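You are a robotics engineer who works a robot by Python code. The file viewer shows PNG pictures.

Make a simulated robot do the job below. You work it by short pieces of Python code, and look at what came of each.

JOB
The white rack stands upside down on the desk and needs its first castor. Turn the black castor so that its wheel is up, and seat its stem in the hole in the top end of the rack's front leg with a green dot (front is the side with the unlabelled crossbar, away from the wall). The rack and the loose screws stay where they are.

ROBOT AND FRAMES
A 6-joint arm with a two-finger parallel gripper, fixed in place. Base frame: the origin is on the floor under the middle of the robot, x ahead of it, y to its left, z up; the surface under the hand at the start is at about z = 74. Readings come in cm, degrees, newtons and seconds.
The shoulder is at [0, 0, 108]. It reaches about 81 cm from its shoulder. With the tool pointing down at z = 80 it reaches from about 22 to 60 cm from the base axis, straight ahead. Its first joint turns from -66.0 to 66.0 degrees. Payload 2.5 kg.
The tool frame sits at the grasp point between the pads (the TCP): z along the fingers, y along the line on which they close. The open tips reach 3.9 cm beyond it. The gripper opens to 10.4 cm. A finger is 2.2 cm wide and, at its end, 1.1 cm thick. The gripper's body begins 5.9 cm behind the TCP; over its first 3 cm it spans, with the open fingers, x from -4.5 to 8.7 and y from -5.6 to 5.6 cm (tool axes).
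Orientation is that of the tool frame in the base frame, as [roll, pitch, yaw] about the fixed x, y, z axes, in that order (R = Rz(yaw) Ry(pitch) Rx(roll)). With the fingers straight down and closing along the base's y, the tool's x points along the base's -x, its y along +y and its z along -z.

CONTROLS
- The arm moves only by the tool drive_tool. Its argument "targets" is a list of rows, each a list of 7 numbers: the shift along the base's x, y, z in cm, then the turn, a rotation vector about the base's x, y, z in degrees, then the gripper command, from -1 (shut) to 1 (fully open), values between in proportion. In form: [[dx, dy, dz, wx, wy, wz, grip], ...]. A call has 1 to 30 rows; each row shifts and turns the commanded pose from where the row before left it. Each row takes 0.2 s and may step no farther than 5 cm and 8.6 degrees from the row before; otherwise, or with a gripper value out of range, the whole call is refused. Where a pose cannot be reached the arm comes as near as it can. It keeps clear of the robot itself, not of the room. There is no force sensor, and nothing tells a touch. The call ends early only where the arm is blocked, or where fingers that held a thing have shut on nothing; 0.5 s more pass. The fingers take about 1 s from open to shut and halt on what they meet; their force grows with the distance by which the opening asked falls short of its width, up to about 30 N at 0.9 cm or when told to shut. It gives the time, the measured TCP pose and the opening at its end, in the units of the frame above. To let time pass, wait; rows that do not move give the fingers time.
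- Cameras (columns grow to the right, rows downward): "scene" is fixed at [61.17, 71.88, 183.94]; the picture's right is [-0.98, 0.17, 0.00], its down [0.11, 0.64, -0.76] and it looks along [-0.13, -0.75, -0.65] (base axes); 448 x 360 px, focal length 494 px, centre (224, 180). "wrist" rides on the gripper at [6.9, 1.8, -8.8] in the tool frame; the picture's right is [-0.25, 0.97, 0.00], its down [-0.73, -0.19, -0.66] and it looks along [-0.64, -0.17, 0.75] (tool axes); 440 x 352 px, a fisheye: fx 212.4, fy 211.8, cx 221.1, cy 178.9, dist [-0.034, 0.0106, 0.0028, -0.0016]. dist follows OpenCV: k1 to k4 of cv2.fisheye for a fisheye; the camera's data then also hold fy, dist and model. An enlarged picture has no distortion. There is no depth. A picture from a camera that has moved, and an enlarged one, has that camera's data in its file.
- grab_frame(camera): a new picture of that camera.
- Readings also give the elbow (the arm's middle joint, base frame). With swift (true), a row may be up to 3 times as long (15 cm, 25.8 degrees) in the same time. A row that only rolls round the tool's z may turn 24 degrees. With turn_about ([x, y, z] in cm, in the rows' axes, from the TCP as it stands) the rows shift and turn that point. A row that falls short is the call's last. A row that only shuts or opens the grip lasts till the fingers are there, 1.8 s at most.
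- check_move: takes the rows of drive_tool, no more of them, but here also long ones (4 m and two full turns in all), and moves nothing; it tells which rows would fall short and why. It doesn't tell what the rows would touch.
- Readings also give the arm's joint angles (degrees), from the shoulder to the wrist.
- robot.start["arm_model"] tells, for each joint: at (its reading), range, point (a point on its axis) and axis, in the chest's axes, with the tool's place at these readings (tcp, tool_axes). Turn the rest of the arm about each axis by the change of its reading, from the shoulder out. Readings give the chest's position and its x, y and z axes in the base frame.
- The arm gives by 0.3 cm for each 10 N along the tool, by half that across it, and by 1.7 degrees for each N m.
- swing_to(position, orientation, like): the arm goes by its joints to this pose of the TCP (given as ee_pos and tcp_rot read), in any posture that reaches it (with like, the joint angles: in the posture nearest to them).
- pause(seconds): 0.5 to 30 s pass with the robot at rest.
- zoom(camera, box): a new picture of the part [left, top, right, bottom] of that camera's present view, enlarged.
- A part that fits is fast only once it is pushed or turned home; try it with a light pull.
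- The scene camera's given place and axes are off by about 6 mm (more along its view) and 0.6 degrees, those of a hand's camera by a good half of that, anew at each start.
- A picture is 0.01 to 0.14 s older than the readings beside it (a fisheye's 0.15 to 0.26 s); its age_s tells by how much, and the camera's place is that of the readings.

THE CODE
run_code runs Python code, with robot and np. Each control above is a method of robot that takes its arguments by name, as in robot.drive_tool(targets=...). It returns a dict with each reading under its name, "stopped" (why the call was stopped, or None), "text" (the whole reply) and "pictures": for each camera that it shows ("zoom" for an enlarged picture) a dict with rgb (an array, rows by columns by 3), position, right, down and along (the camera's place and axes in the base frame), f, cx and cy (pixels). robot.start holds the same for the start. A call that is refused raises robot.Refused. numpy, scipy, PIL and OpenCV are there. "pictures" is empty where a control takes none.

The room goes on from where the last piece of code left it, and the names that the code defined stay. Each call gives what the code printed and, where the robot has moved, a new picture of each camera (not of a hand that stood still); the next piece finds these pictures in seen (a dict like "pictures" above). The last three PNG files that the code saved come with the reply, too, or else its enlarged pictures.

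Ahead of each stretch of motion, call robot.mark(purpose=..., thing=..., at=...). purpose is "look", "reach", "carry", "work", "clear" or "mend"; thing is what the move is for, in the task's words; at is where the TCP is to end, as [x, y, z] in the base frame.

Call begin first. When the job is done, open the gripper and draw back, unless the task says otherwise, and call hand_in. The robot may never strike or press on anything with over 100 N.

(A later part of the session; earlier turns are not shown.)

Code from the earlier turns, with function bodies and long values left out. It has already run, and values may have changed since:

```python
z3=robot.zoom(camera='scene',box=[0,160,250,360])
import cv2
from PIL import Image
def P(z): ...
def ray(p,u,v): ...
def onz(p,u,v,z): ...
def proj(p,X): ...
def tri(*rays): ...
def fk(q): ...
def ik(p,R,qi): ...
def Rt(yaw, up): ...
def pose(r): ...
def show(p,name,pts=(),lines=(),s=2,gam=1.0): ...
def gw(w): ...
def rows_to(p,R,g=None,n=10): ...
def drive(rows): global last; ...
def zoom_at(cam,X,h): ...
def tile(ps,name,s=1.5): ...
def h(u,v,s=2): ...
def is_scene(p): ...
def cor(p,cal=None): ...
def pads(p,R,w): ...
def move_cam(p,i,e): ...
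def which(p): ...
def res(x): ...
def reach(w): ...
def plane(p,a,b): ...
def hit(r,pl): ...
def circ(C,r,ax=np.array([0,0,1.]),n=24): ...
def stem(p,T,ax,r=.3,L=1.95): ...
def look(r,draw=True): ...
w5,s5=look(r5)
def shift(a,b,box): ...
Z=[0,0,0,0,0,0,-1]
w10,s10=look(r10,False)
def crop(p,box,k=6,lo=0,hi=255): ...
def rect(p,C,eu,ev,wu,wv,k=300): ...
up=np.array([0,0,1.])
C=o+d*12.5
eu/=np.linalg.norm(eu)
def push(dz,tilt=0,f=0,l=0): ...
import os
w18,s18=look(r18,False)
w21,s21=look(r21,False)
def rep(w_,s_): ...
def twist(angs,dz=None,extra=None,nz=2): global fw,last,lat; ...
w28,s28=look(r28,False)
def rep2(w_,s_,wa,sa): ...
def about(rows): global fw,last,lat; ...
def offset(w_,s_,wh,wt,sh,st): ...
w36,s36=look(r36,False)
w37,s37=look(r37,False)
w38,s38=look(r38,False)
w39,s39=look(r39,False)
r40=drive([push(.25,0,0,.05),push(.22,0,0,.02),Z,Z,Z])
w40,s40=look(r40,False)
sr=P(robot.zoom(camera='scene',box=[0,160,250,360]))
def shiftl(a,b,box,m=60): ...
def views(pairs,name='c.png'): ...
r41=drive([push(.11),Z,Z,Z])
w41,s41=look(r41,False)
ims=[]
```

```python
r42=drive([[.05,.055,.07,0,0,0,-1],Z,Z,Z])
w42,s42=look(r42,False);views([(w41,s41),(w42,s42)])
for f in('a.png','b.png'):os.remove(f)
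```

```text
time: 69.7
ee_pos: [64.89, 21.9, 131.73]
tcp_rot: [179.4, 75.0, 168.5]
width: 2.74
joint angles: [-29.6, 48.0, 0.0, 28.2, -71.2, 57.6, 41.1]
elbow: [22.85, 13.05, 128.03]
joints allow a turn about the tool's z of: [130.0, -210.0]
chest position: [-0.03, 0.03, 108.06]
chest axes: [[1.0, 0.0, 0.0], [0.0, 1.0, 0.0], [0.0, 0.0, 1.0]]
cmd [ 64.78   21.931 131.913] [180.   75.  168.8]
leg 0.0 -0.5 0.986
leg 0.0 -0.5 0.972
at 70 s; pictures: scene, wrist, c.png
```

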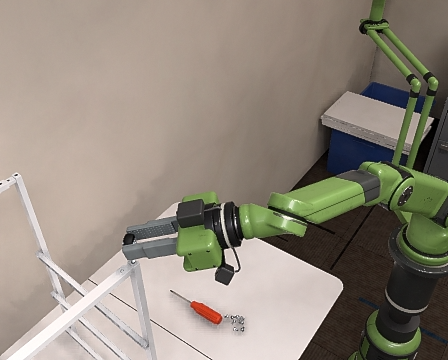

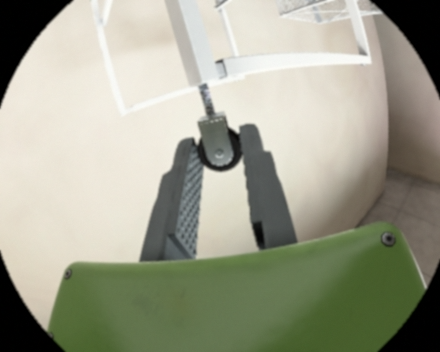

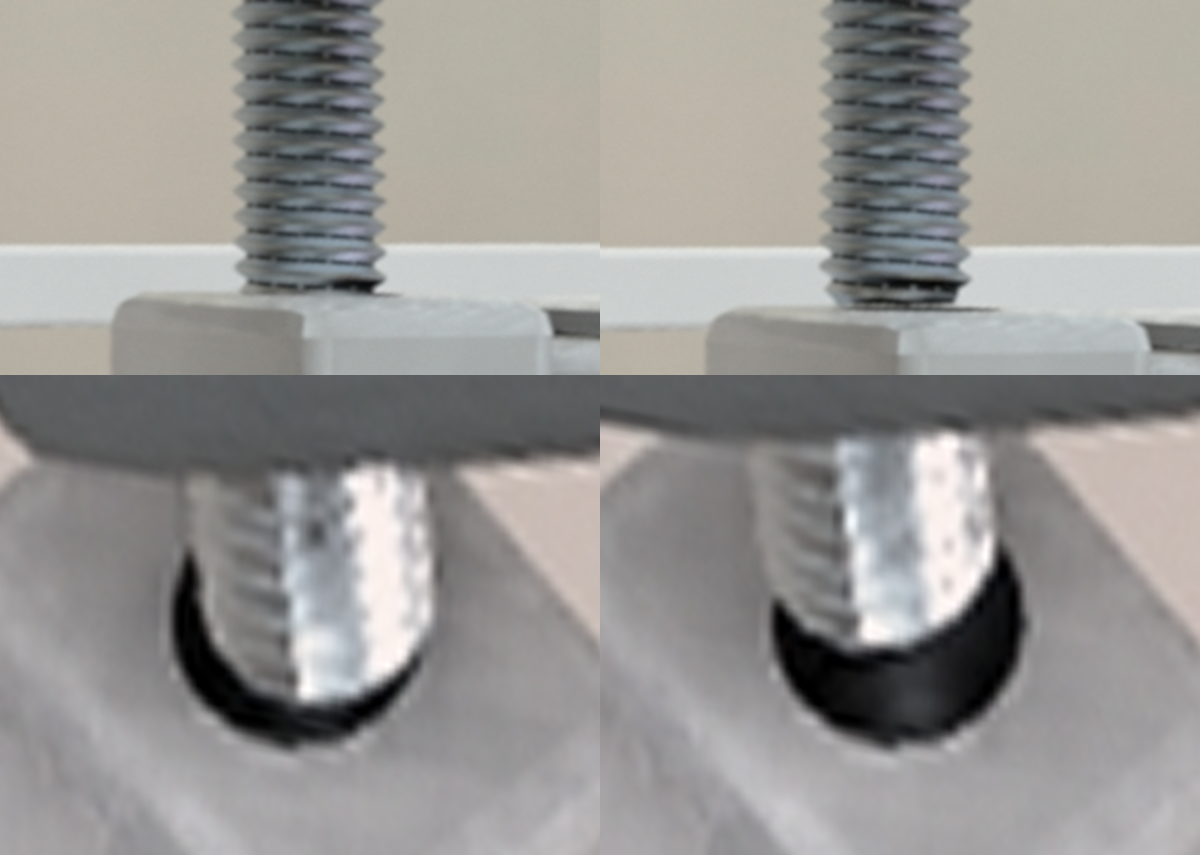

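```python
r43=drive([[-.025,.105,0,0,0,0,-1],Z,Z,push(-.11),push(-.11),push(-.11),Z,Z])
w43,s43=look(r43,False);views([(w42,s42),(w43,s43)])
for f in('a.png','b.png'):os.remove(f)
```

```text
time: 71.4
ee_pos: [64.86, 21.92, 131.46]
tcp_rot: [179.2, 75.2, 168.1]
width: 2.74
joint angles: [-29.8, 47.2, 0.0, 30.5, -72.3, 56.6, 43.4]
elbow: [22.62, 12.93, 128.41]
joints allow a turn about the tool's z of: [130.0, -210.0]
chest position: [-0.03, 0.03, 108.06]
chest axes: [[1.0, 0.0, 0.0], [0.0, 1.0, 0.0], [0.0, 0.0, 1.0]]
cmd [ 64.755  22.036 131.583] [180.   75.  168.8]
leg 0.0 -0.5 0.972
leg 0.0 0.5 0.921
at 71 s; pictures: scene, wrist, c.png
```

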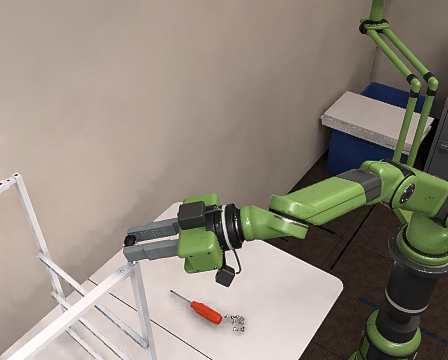

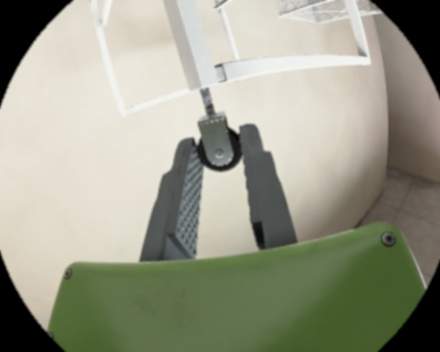

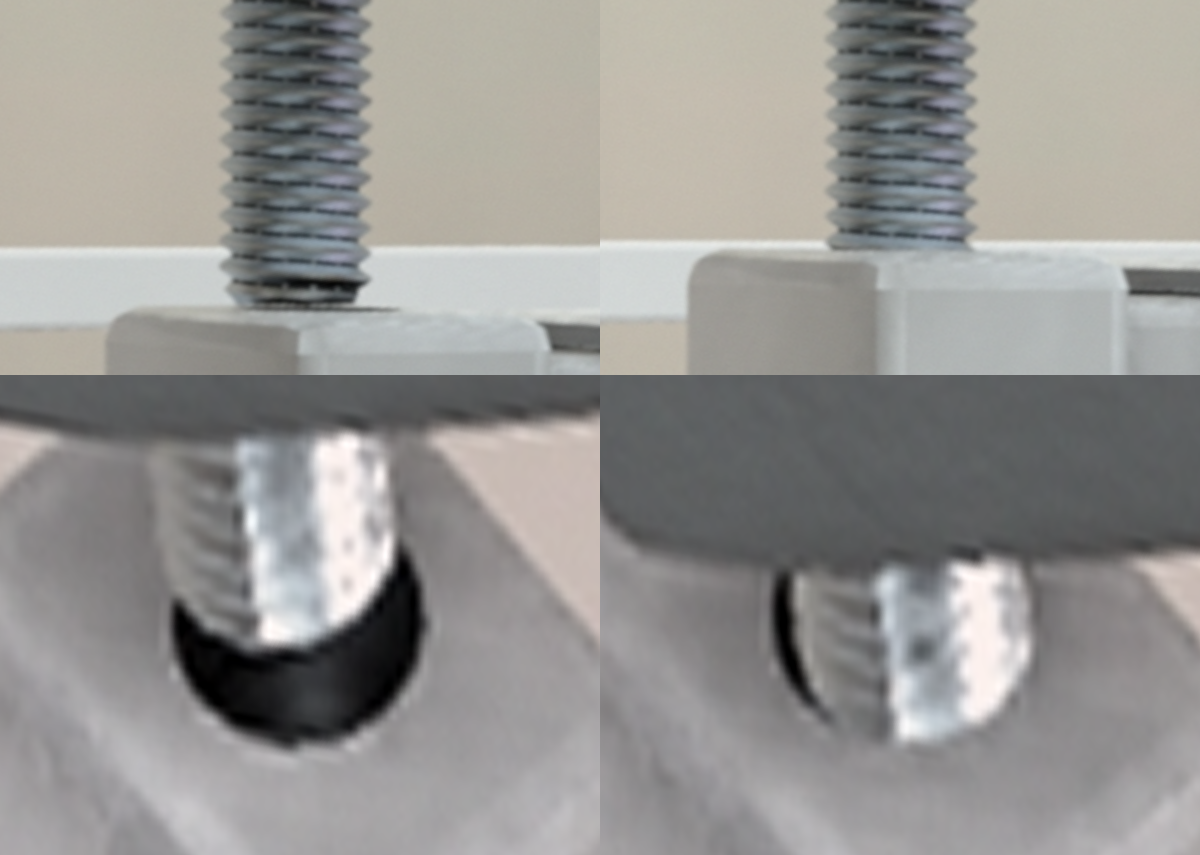

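```python
def strips(ws,name='a.png'):
    ims=[]
    for w_,o in ws:
        q=dict(w10);q['rgb']=w_['rgb'];im=rect(q,C+eu*o,eu,up,1.1,(-.4,.15),700)
        ims.append(np.clip((im.astype(float)-70)*1.8,0,255).astype(np.uint8))
    Image.fromarray(np.vstack(ims)).save(name)
r44=drive([push(0,0,0,.12)]*3+[Z,Z])
w44,s44=look(r44,False)
r45=drive([push(0,0,0,-.12)]*6+[Z,Z])
w45,s45=look(r45,False)
views([(w43,s43),(w44,s44),(w45,s45)]);strips([(w43,0),(w44,-.3),(w45,.35)])
```

```text
time: 72.5
ee_pos: [65.07, 22.33, 131.41]
tcp_rot: [179.4, 75.1, 168.4]
width: 2.74
joint angles: [-30.1, 49.0, 0.0, 27.0, -71.7, 58.1, 41.1]
elbow: [23.15, 13.38, 127.59]
joints allow a turn about the tool's z of: [130.0, -210.0]
chest position: [-0.03, 0.03, 108.06]
chest axes: [[1.0, 0.0, 0.0], [0.0, 1.0, 0.0], [0.0, 0.0, 1.0]]
cmd [ 64.825  22.389 131.583] [180.   75.  168.8]
time: 74.2
ee_pos: [64.8, 21.7, 131.32]
tcp_rot: [179.4, 75.1, 168.4]
width: 2.74
joint angles: [-29.5, 46.6, 0.0, 31.8, -72.5, 56.0, 44.1]
elbow: [22.35, 12.86, 128.59]
joints allow a turn about the tool's z of: [130.0, -210.0]
chest position: [-0.03, 0.03, 108.06]
chest axes: [[1.0, 0.0, 0.0], [0.0, 1.0, 0.0], [0.0, 0.0, 1.0]]
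cmd [ 64.685  21.682 131.583] [180.   75.  168.8]
leg 0.0 0.5 0.921
leg -17.0 28.5 0.574
leg -10.5 7.5 0.944
at 74 s; pictures: scene, wrist, b.png, c.png, a.png
```

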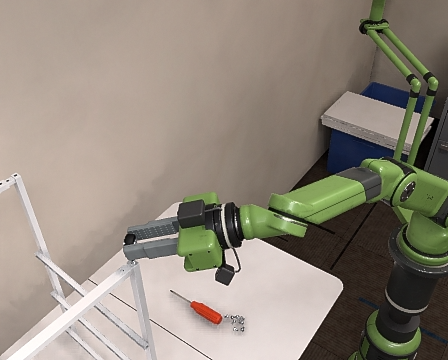

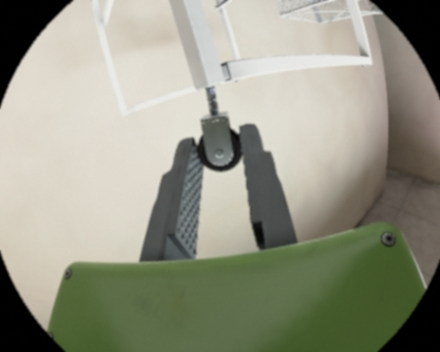

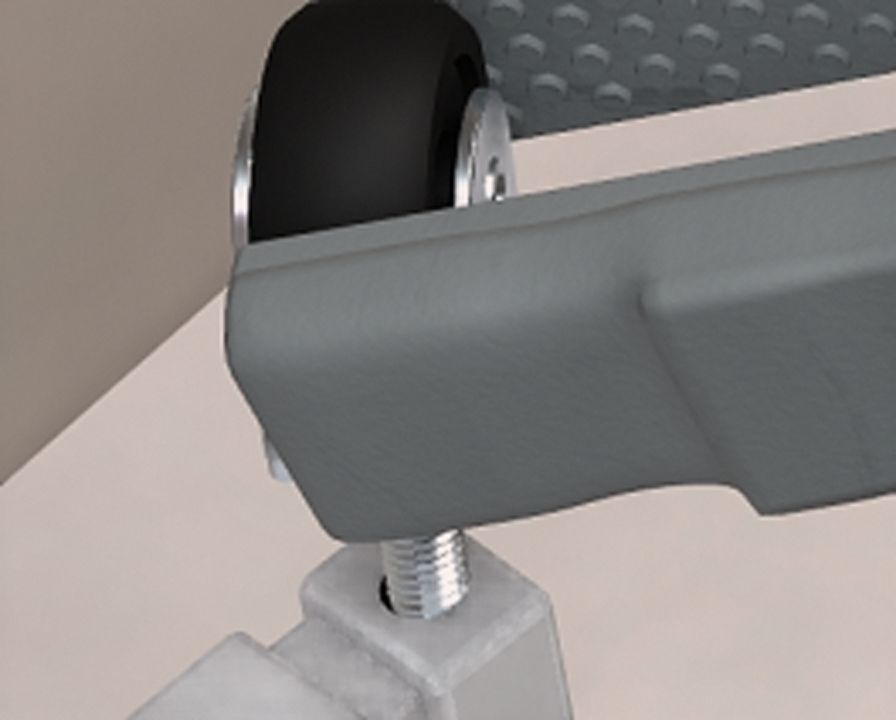

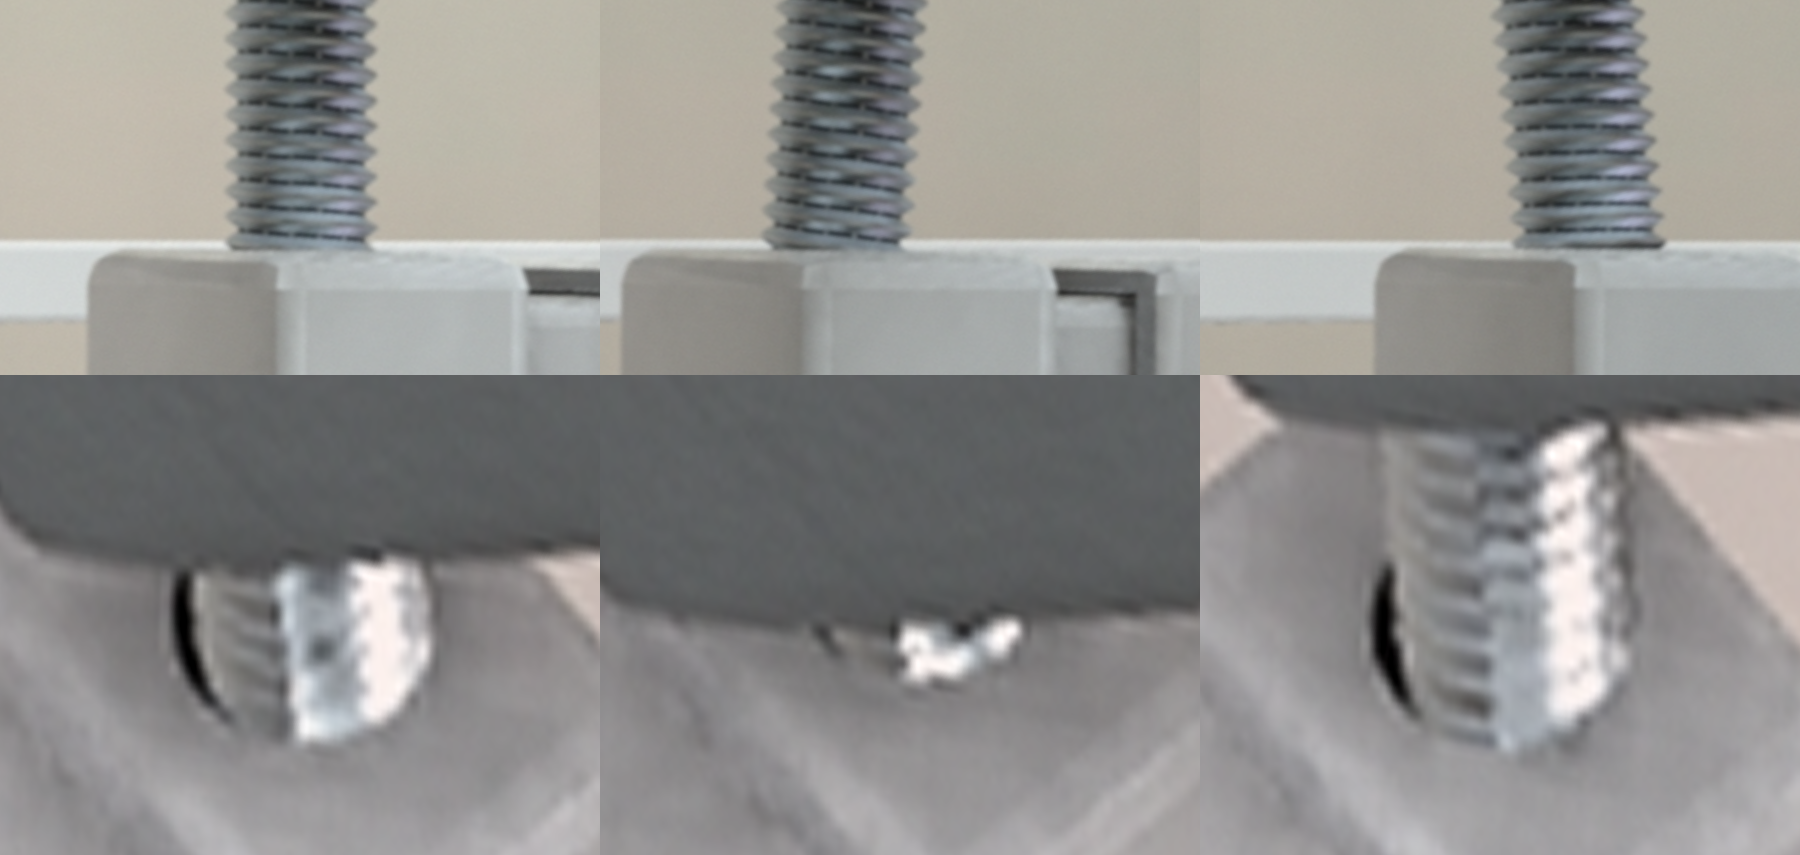

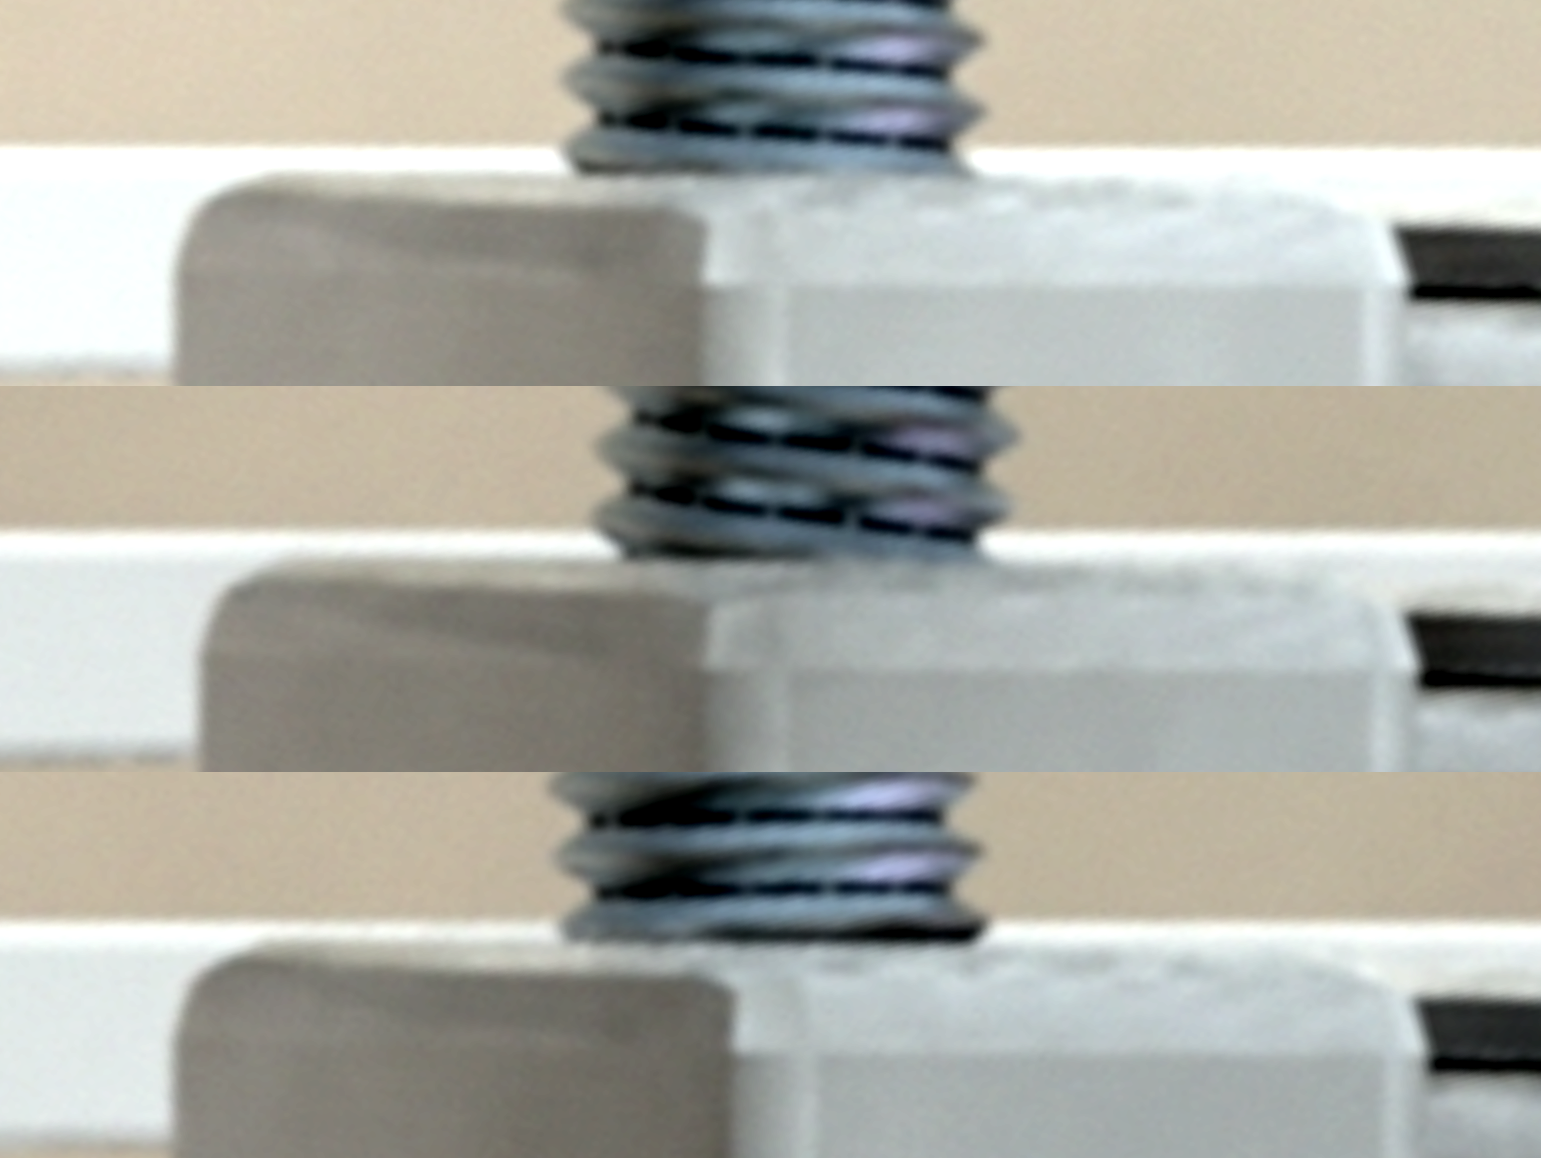

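```python
r46=drive([push(0,0,.015,.12)]*2+[push(.06,0,.0,.12),Z,Z,Z])
w46,s46=look(r46,False)
views([(w45,s45),(w46,s46)])
def stemview(ws,name='a.png'):
    ims=[]
    for w_ in ws:
        q=dict(w10);q['rgb']=w_['rgb'];im=rect(q,C,eu,up,.6,(-.35,2.0),450)
        for y in range(0,im.shape[0],90):cv2.line(im,(0,y),(100,y),(255,0,0),1);cv2.line(im,(440,y),(540,y),(255,0,0),1)
        for x in(132,408):cv2.line(im,(x,0),(x,2000),(255,0,0),1)
        ims.append(im)
    Image.fromarray(np.hstack(ims)).save(name)
stemview([w21,w42,w46])
def castor_lines(T,yaw,R_extra=np.eye(3)):
    f=np.array([np.cos(np.radians(yaw)),np.sin(np.radians(yaw)),0]);l=np.cross(up,f);f,l,u=R_extra@f,R_extra@l,R_extra@up
    L=[circ(T+.2*u,.3,u)]
    for sg in(1,-1):
        pts=[T+2.0*u+sg*.84*f+.74*l]+[T+4.03*u+sg*.84*f+.72*(np.cos(a)*l+np.sin(a)*u) for a in np.linspace(0,np.pi,12)]+[T+2.0*u+sg*.84*f-.74*l,T+2.0*u+sg*.84*f+.74*l]
        L+=[pts,[T+4.03*u+sg*.5*f+1.34*(np.cos(a)*l+np.sin(a)*u) for a in np.linspace(0,2*np.pi,30)],[T+4.03*u+sg*.86*f+.24*(np.cos(a)*l+np.sin(a)*u) for a in np.linspace(0,2*np.pi,16)]]
    return L
ims=[]
for s_,uv,yaw in((s36,(450,561),45.8),(s28,(459,561),10),(s46,(427,583),-11.2)):
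    show(s_,'b.png',lines=castor_lines(onz(s_,*h(*uv),127.05)-.2*up,yaw));ims.append(np.array(Image.open('b.png'))[:,150:650])
Image.fromarray(np.hstack(ims)).save('b.png')
```

```text
time: 75.5
ee_pos: [64.92, 21.81, 131.49]
tcp_rot: [179.4, 75.1, 168.5]
width: 2.74
joint angles: [-29.7, 47.4, 0.0, 30.0, -72.0, 56.8, 42.8]
elbow: [22.53, 12.96, 128.16]
joints allow a turn about the tool's z of: [130.0, -210.0]
chest position: [-0.03, 0.03, 108.06]
chest axes: [[1.0, 0.0, 0.0], [0.0, 1.0, 0.0], [0.0, 0.0, 1.0]]
cmd [ 64.784  22.03  131.643] [180.   75.  168.8]
leg -10.5 7.5 0.944
leg -10.0 7.5 0.961
at 76 s; pictures: scene, wrist, c.png, a.png, b.png
```

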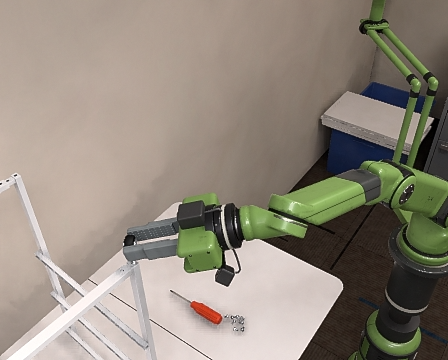

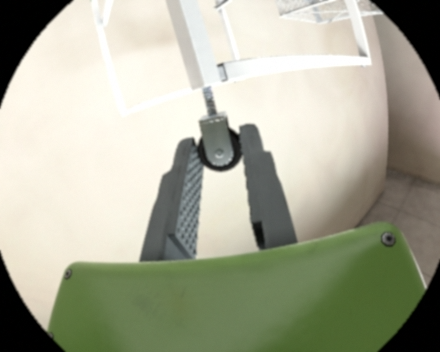

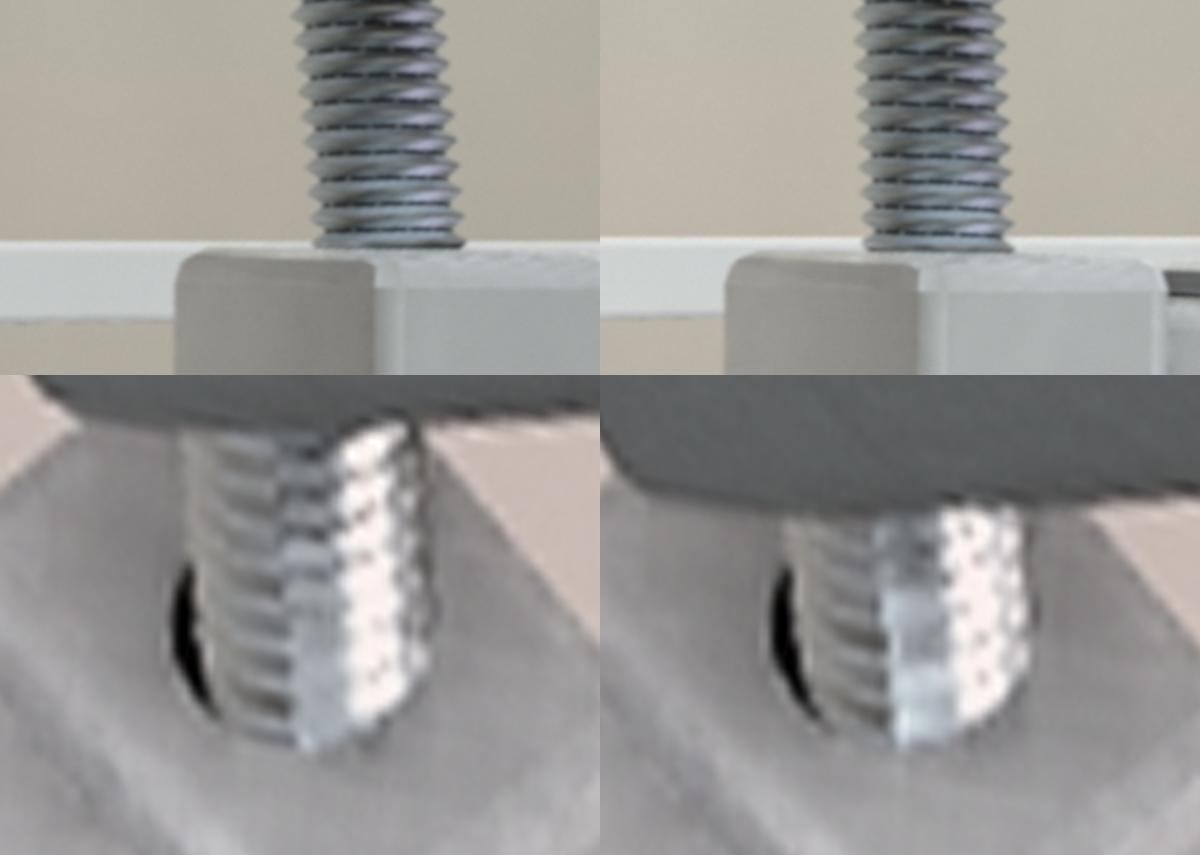

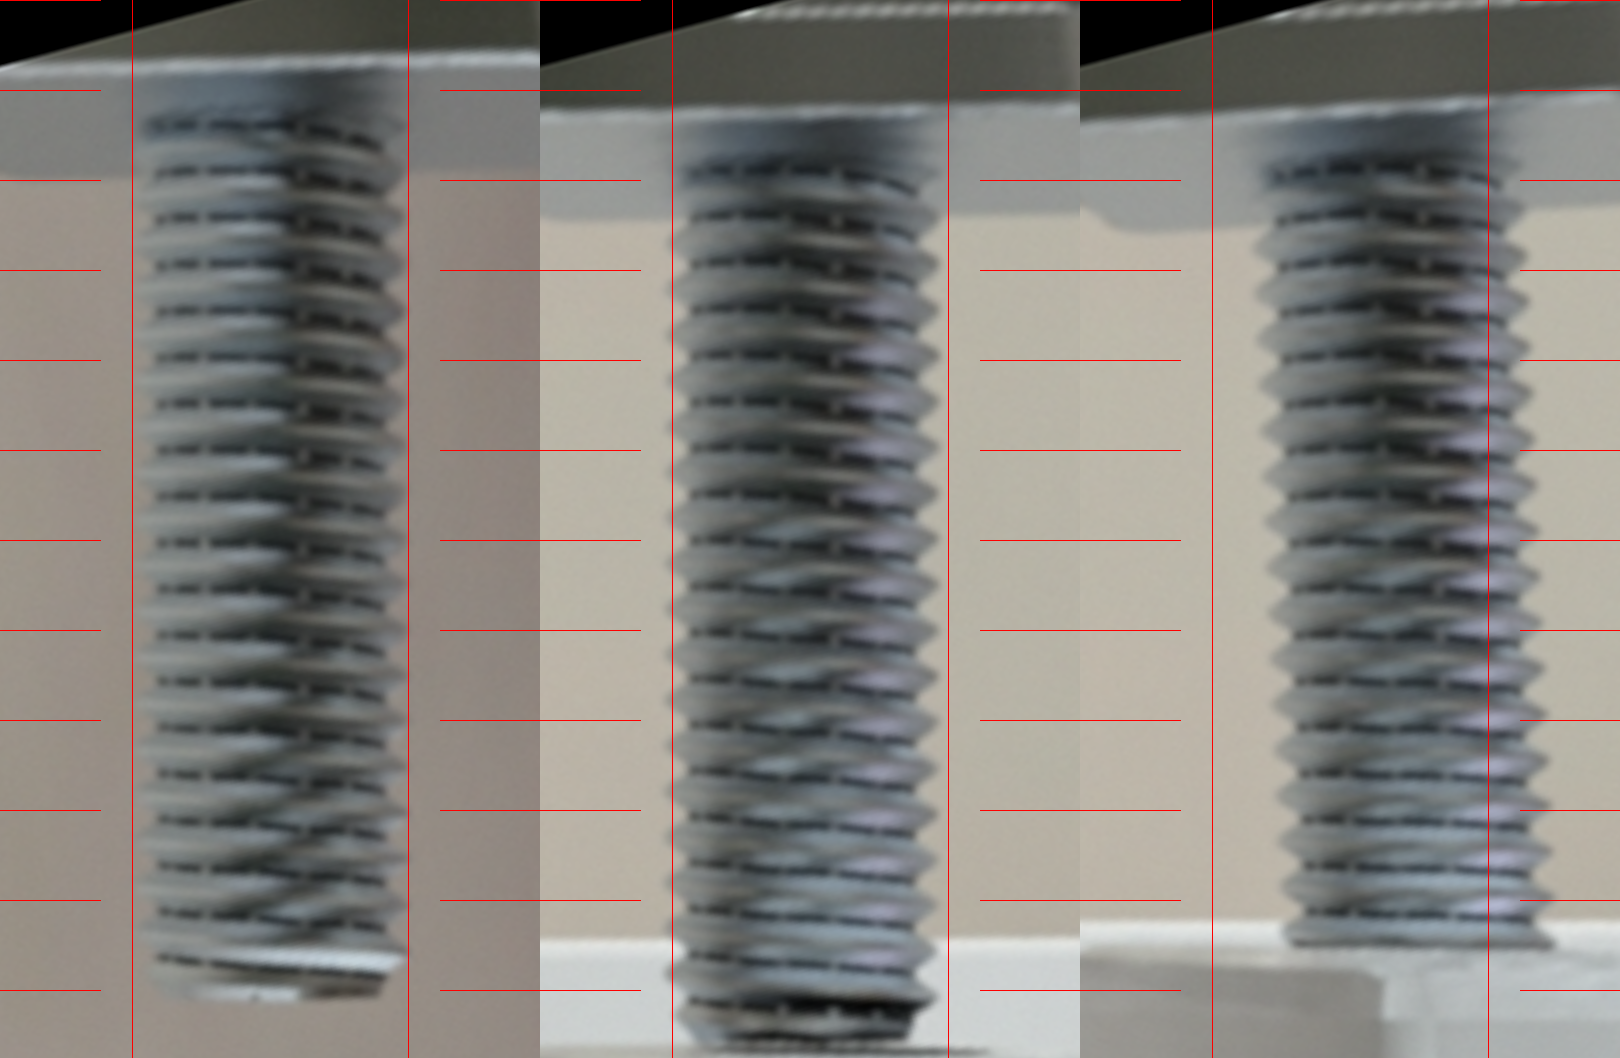

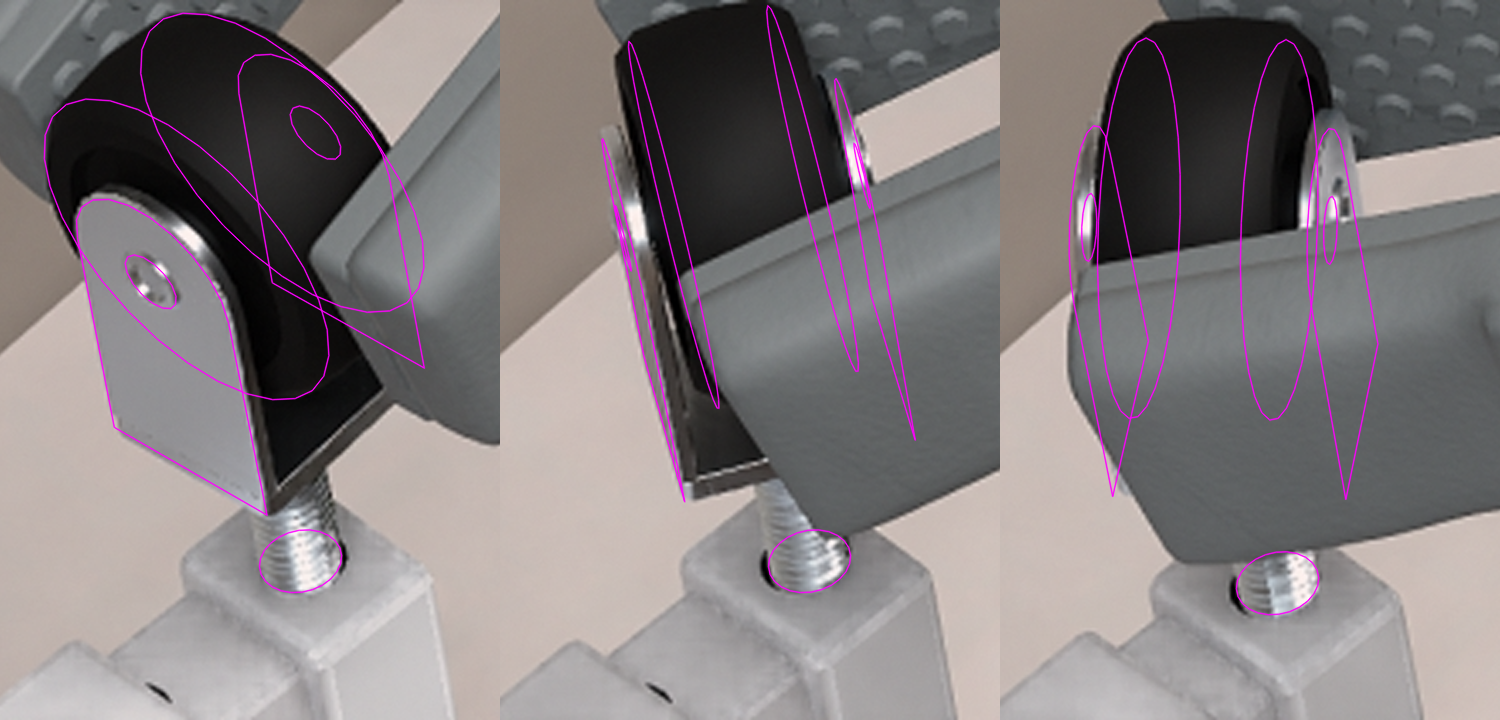

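```python
r47=drive([push(-.02,0,.02,.14),Z,Z,Z])
w47,s47=look(r47,False)
views([(w46,s46),(w47,s47)]);stemview([w42,w46,w47]);strips([(w43,0),(w46,.15),(w47,0)],'b.png')
```

```text
time: 76.4
ee_pos: [64.95, 22.01, 131.42]
tcp_rot: [179.4, 75.0, 168.5]
width: 2.74
joint angles: [-29.8, 48.1, 0.0, 28.6, -71.7, 57.5, 41.9]
elbow: [23.14, 13.06, 128.13]
joints allow a turn about the tool's z of: [130.0, -210.0]
chest position: [-0.03, 0.03, 108.06]
chest axes: [[1.0, 0.0, 0.0], [0.0, 1.0, 0.0], [0.0, 0.0, 1.0]]
cmd [ 64.831  22.163 131.623] [180.   75.  168.8]
leg -10.0 7.5 0.961
leg -11.0 9.0 0.821
at 76 s; pictures: scene, wrist, c.png, a.png, b.png
```

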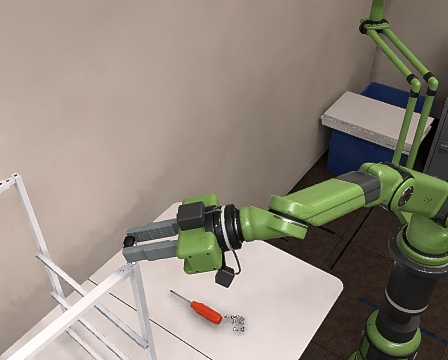

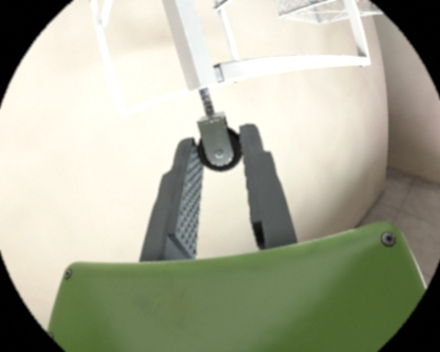

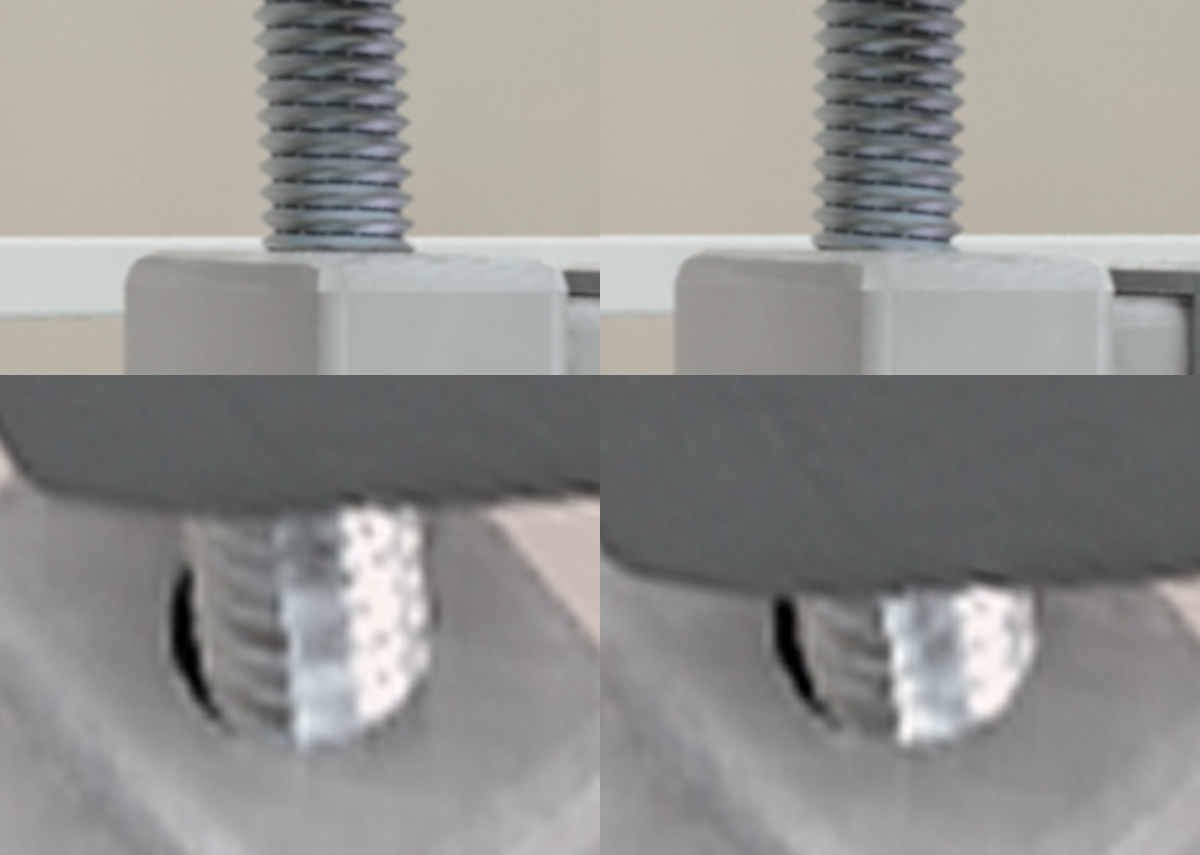

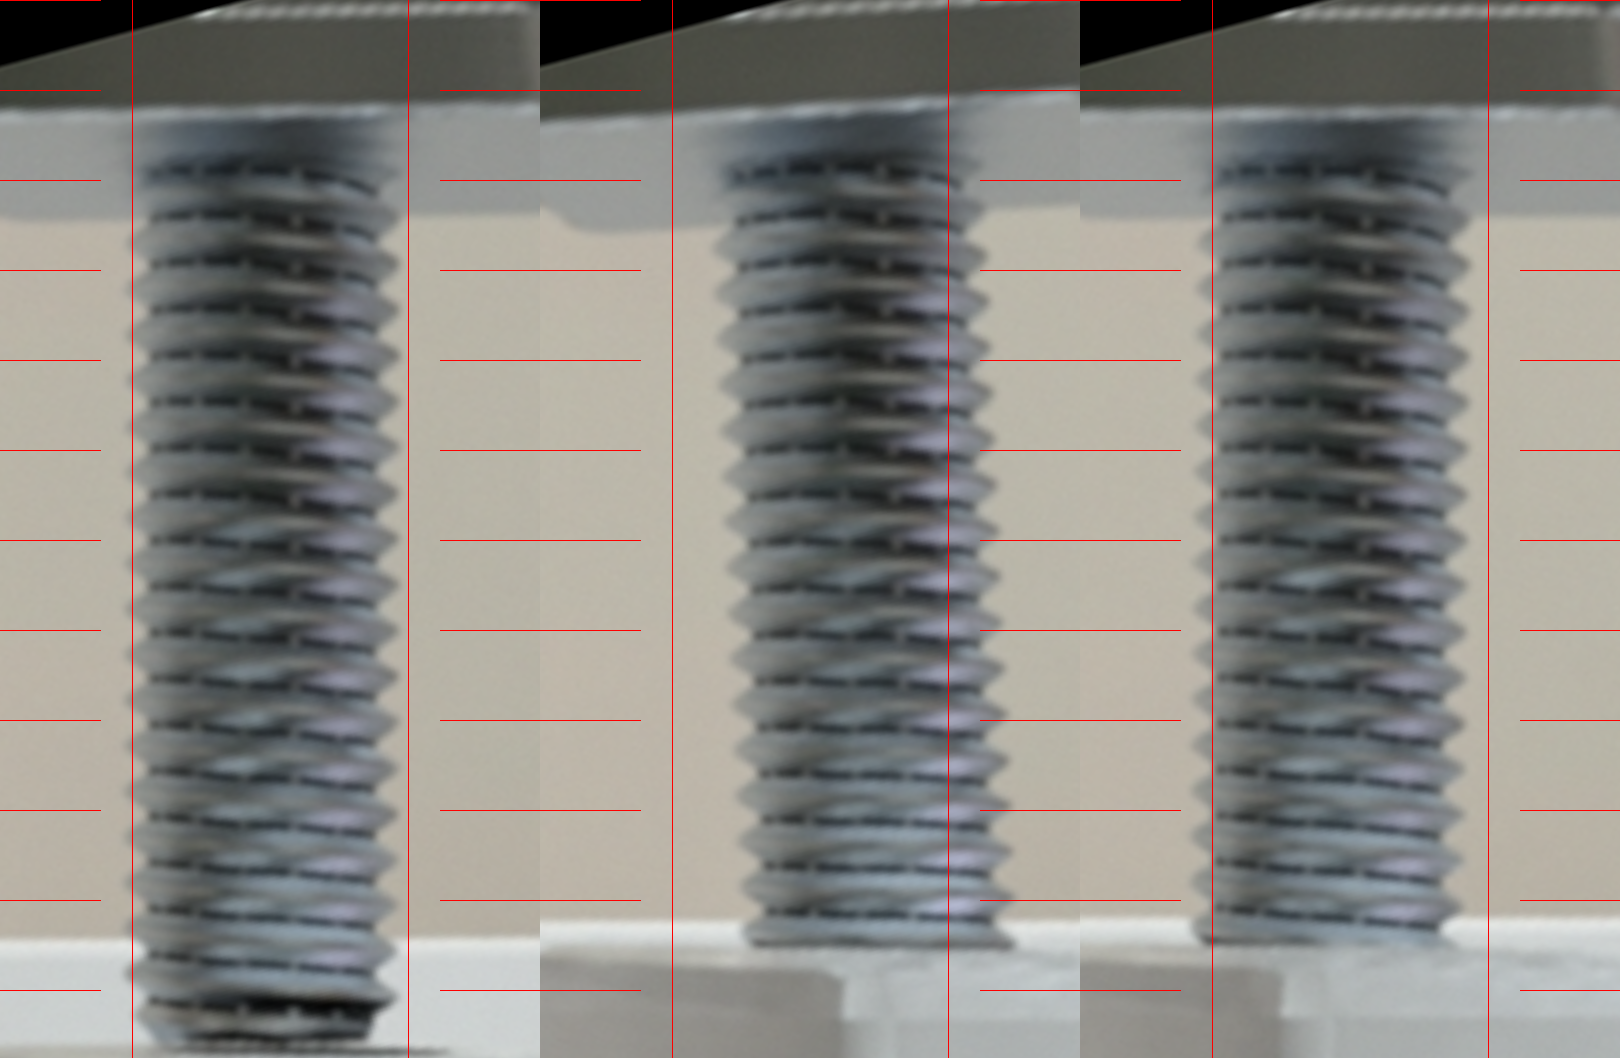

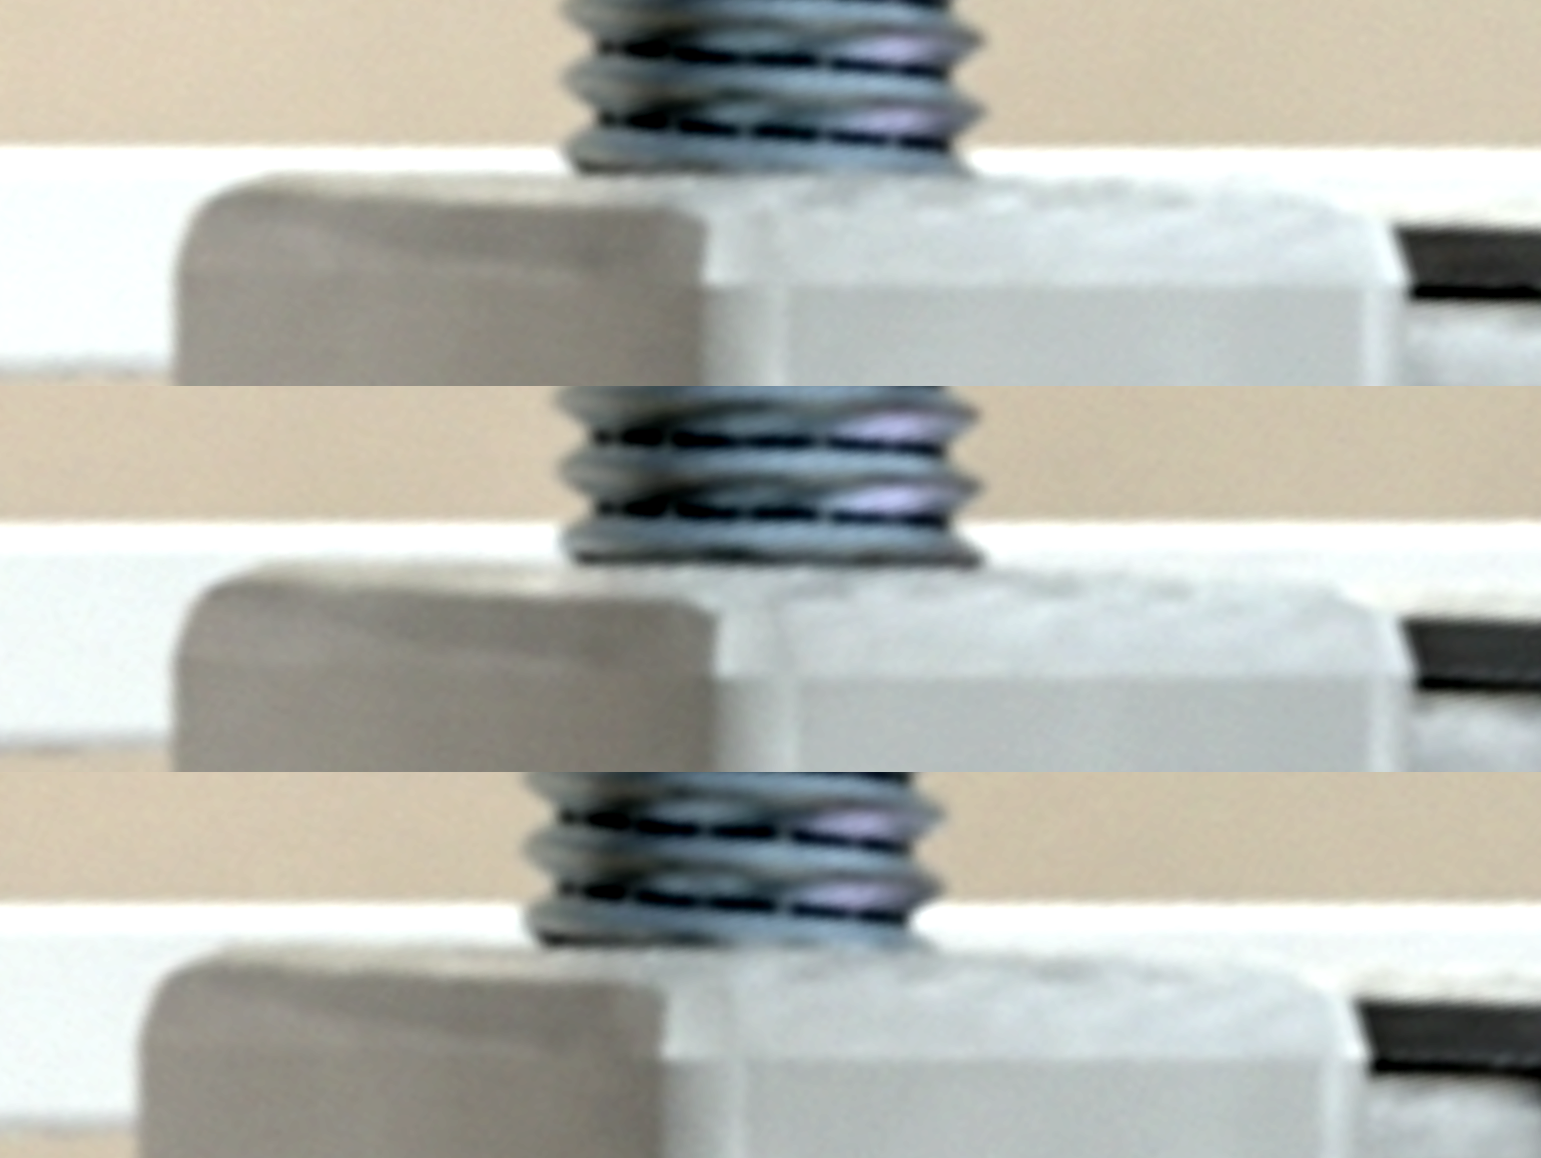

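```python
g=gw(3.2)
r48=drive([[0,0,0,0,0,0,g],[0,0,0,0,0,0,g],[0,0,0,0,0,0,g]])
w48,s48=look(r48,False)
views([(w47,s47),(w48,s48)])
```

```text
time: 77.4
ee_pos: [64.96, 22.04, 131.42]
tcp_rot: [179.5, 75.1, 168.0]
width: 3.2
joint angles: [-30.0, 48.9, 0.0, 27.1, -72.0, 58.7, 41.1]
elbow: [22.89, 13.19, 127.77]
joints allow a turn about the tool's z of: [130.0, -210.0]
chest position: [-0.03, 0.03, 108.06]
chest axes: [[1.0, 0.0, 0.0], [0.0, 1.0, 0.0], [0.0, 0.0, 1.0]]
cmd [ 64.831  22.163 131.623] [180.   75.  168.8]
leg -11.0 9.0 0.821
leg -39.5 31.5 0.54
at 77 s; pictures: scene, wrist, a.png, b.png, c.png
```

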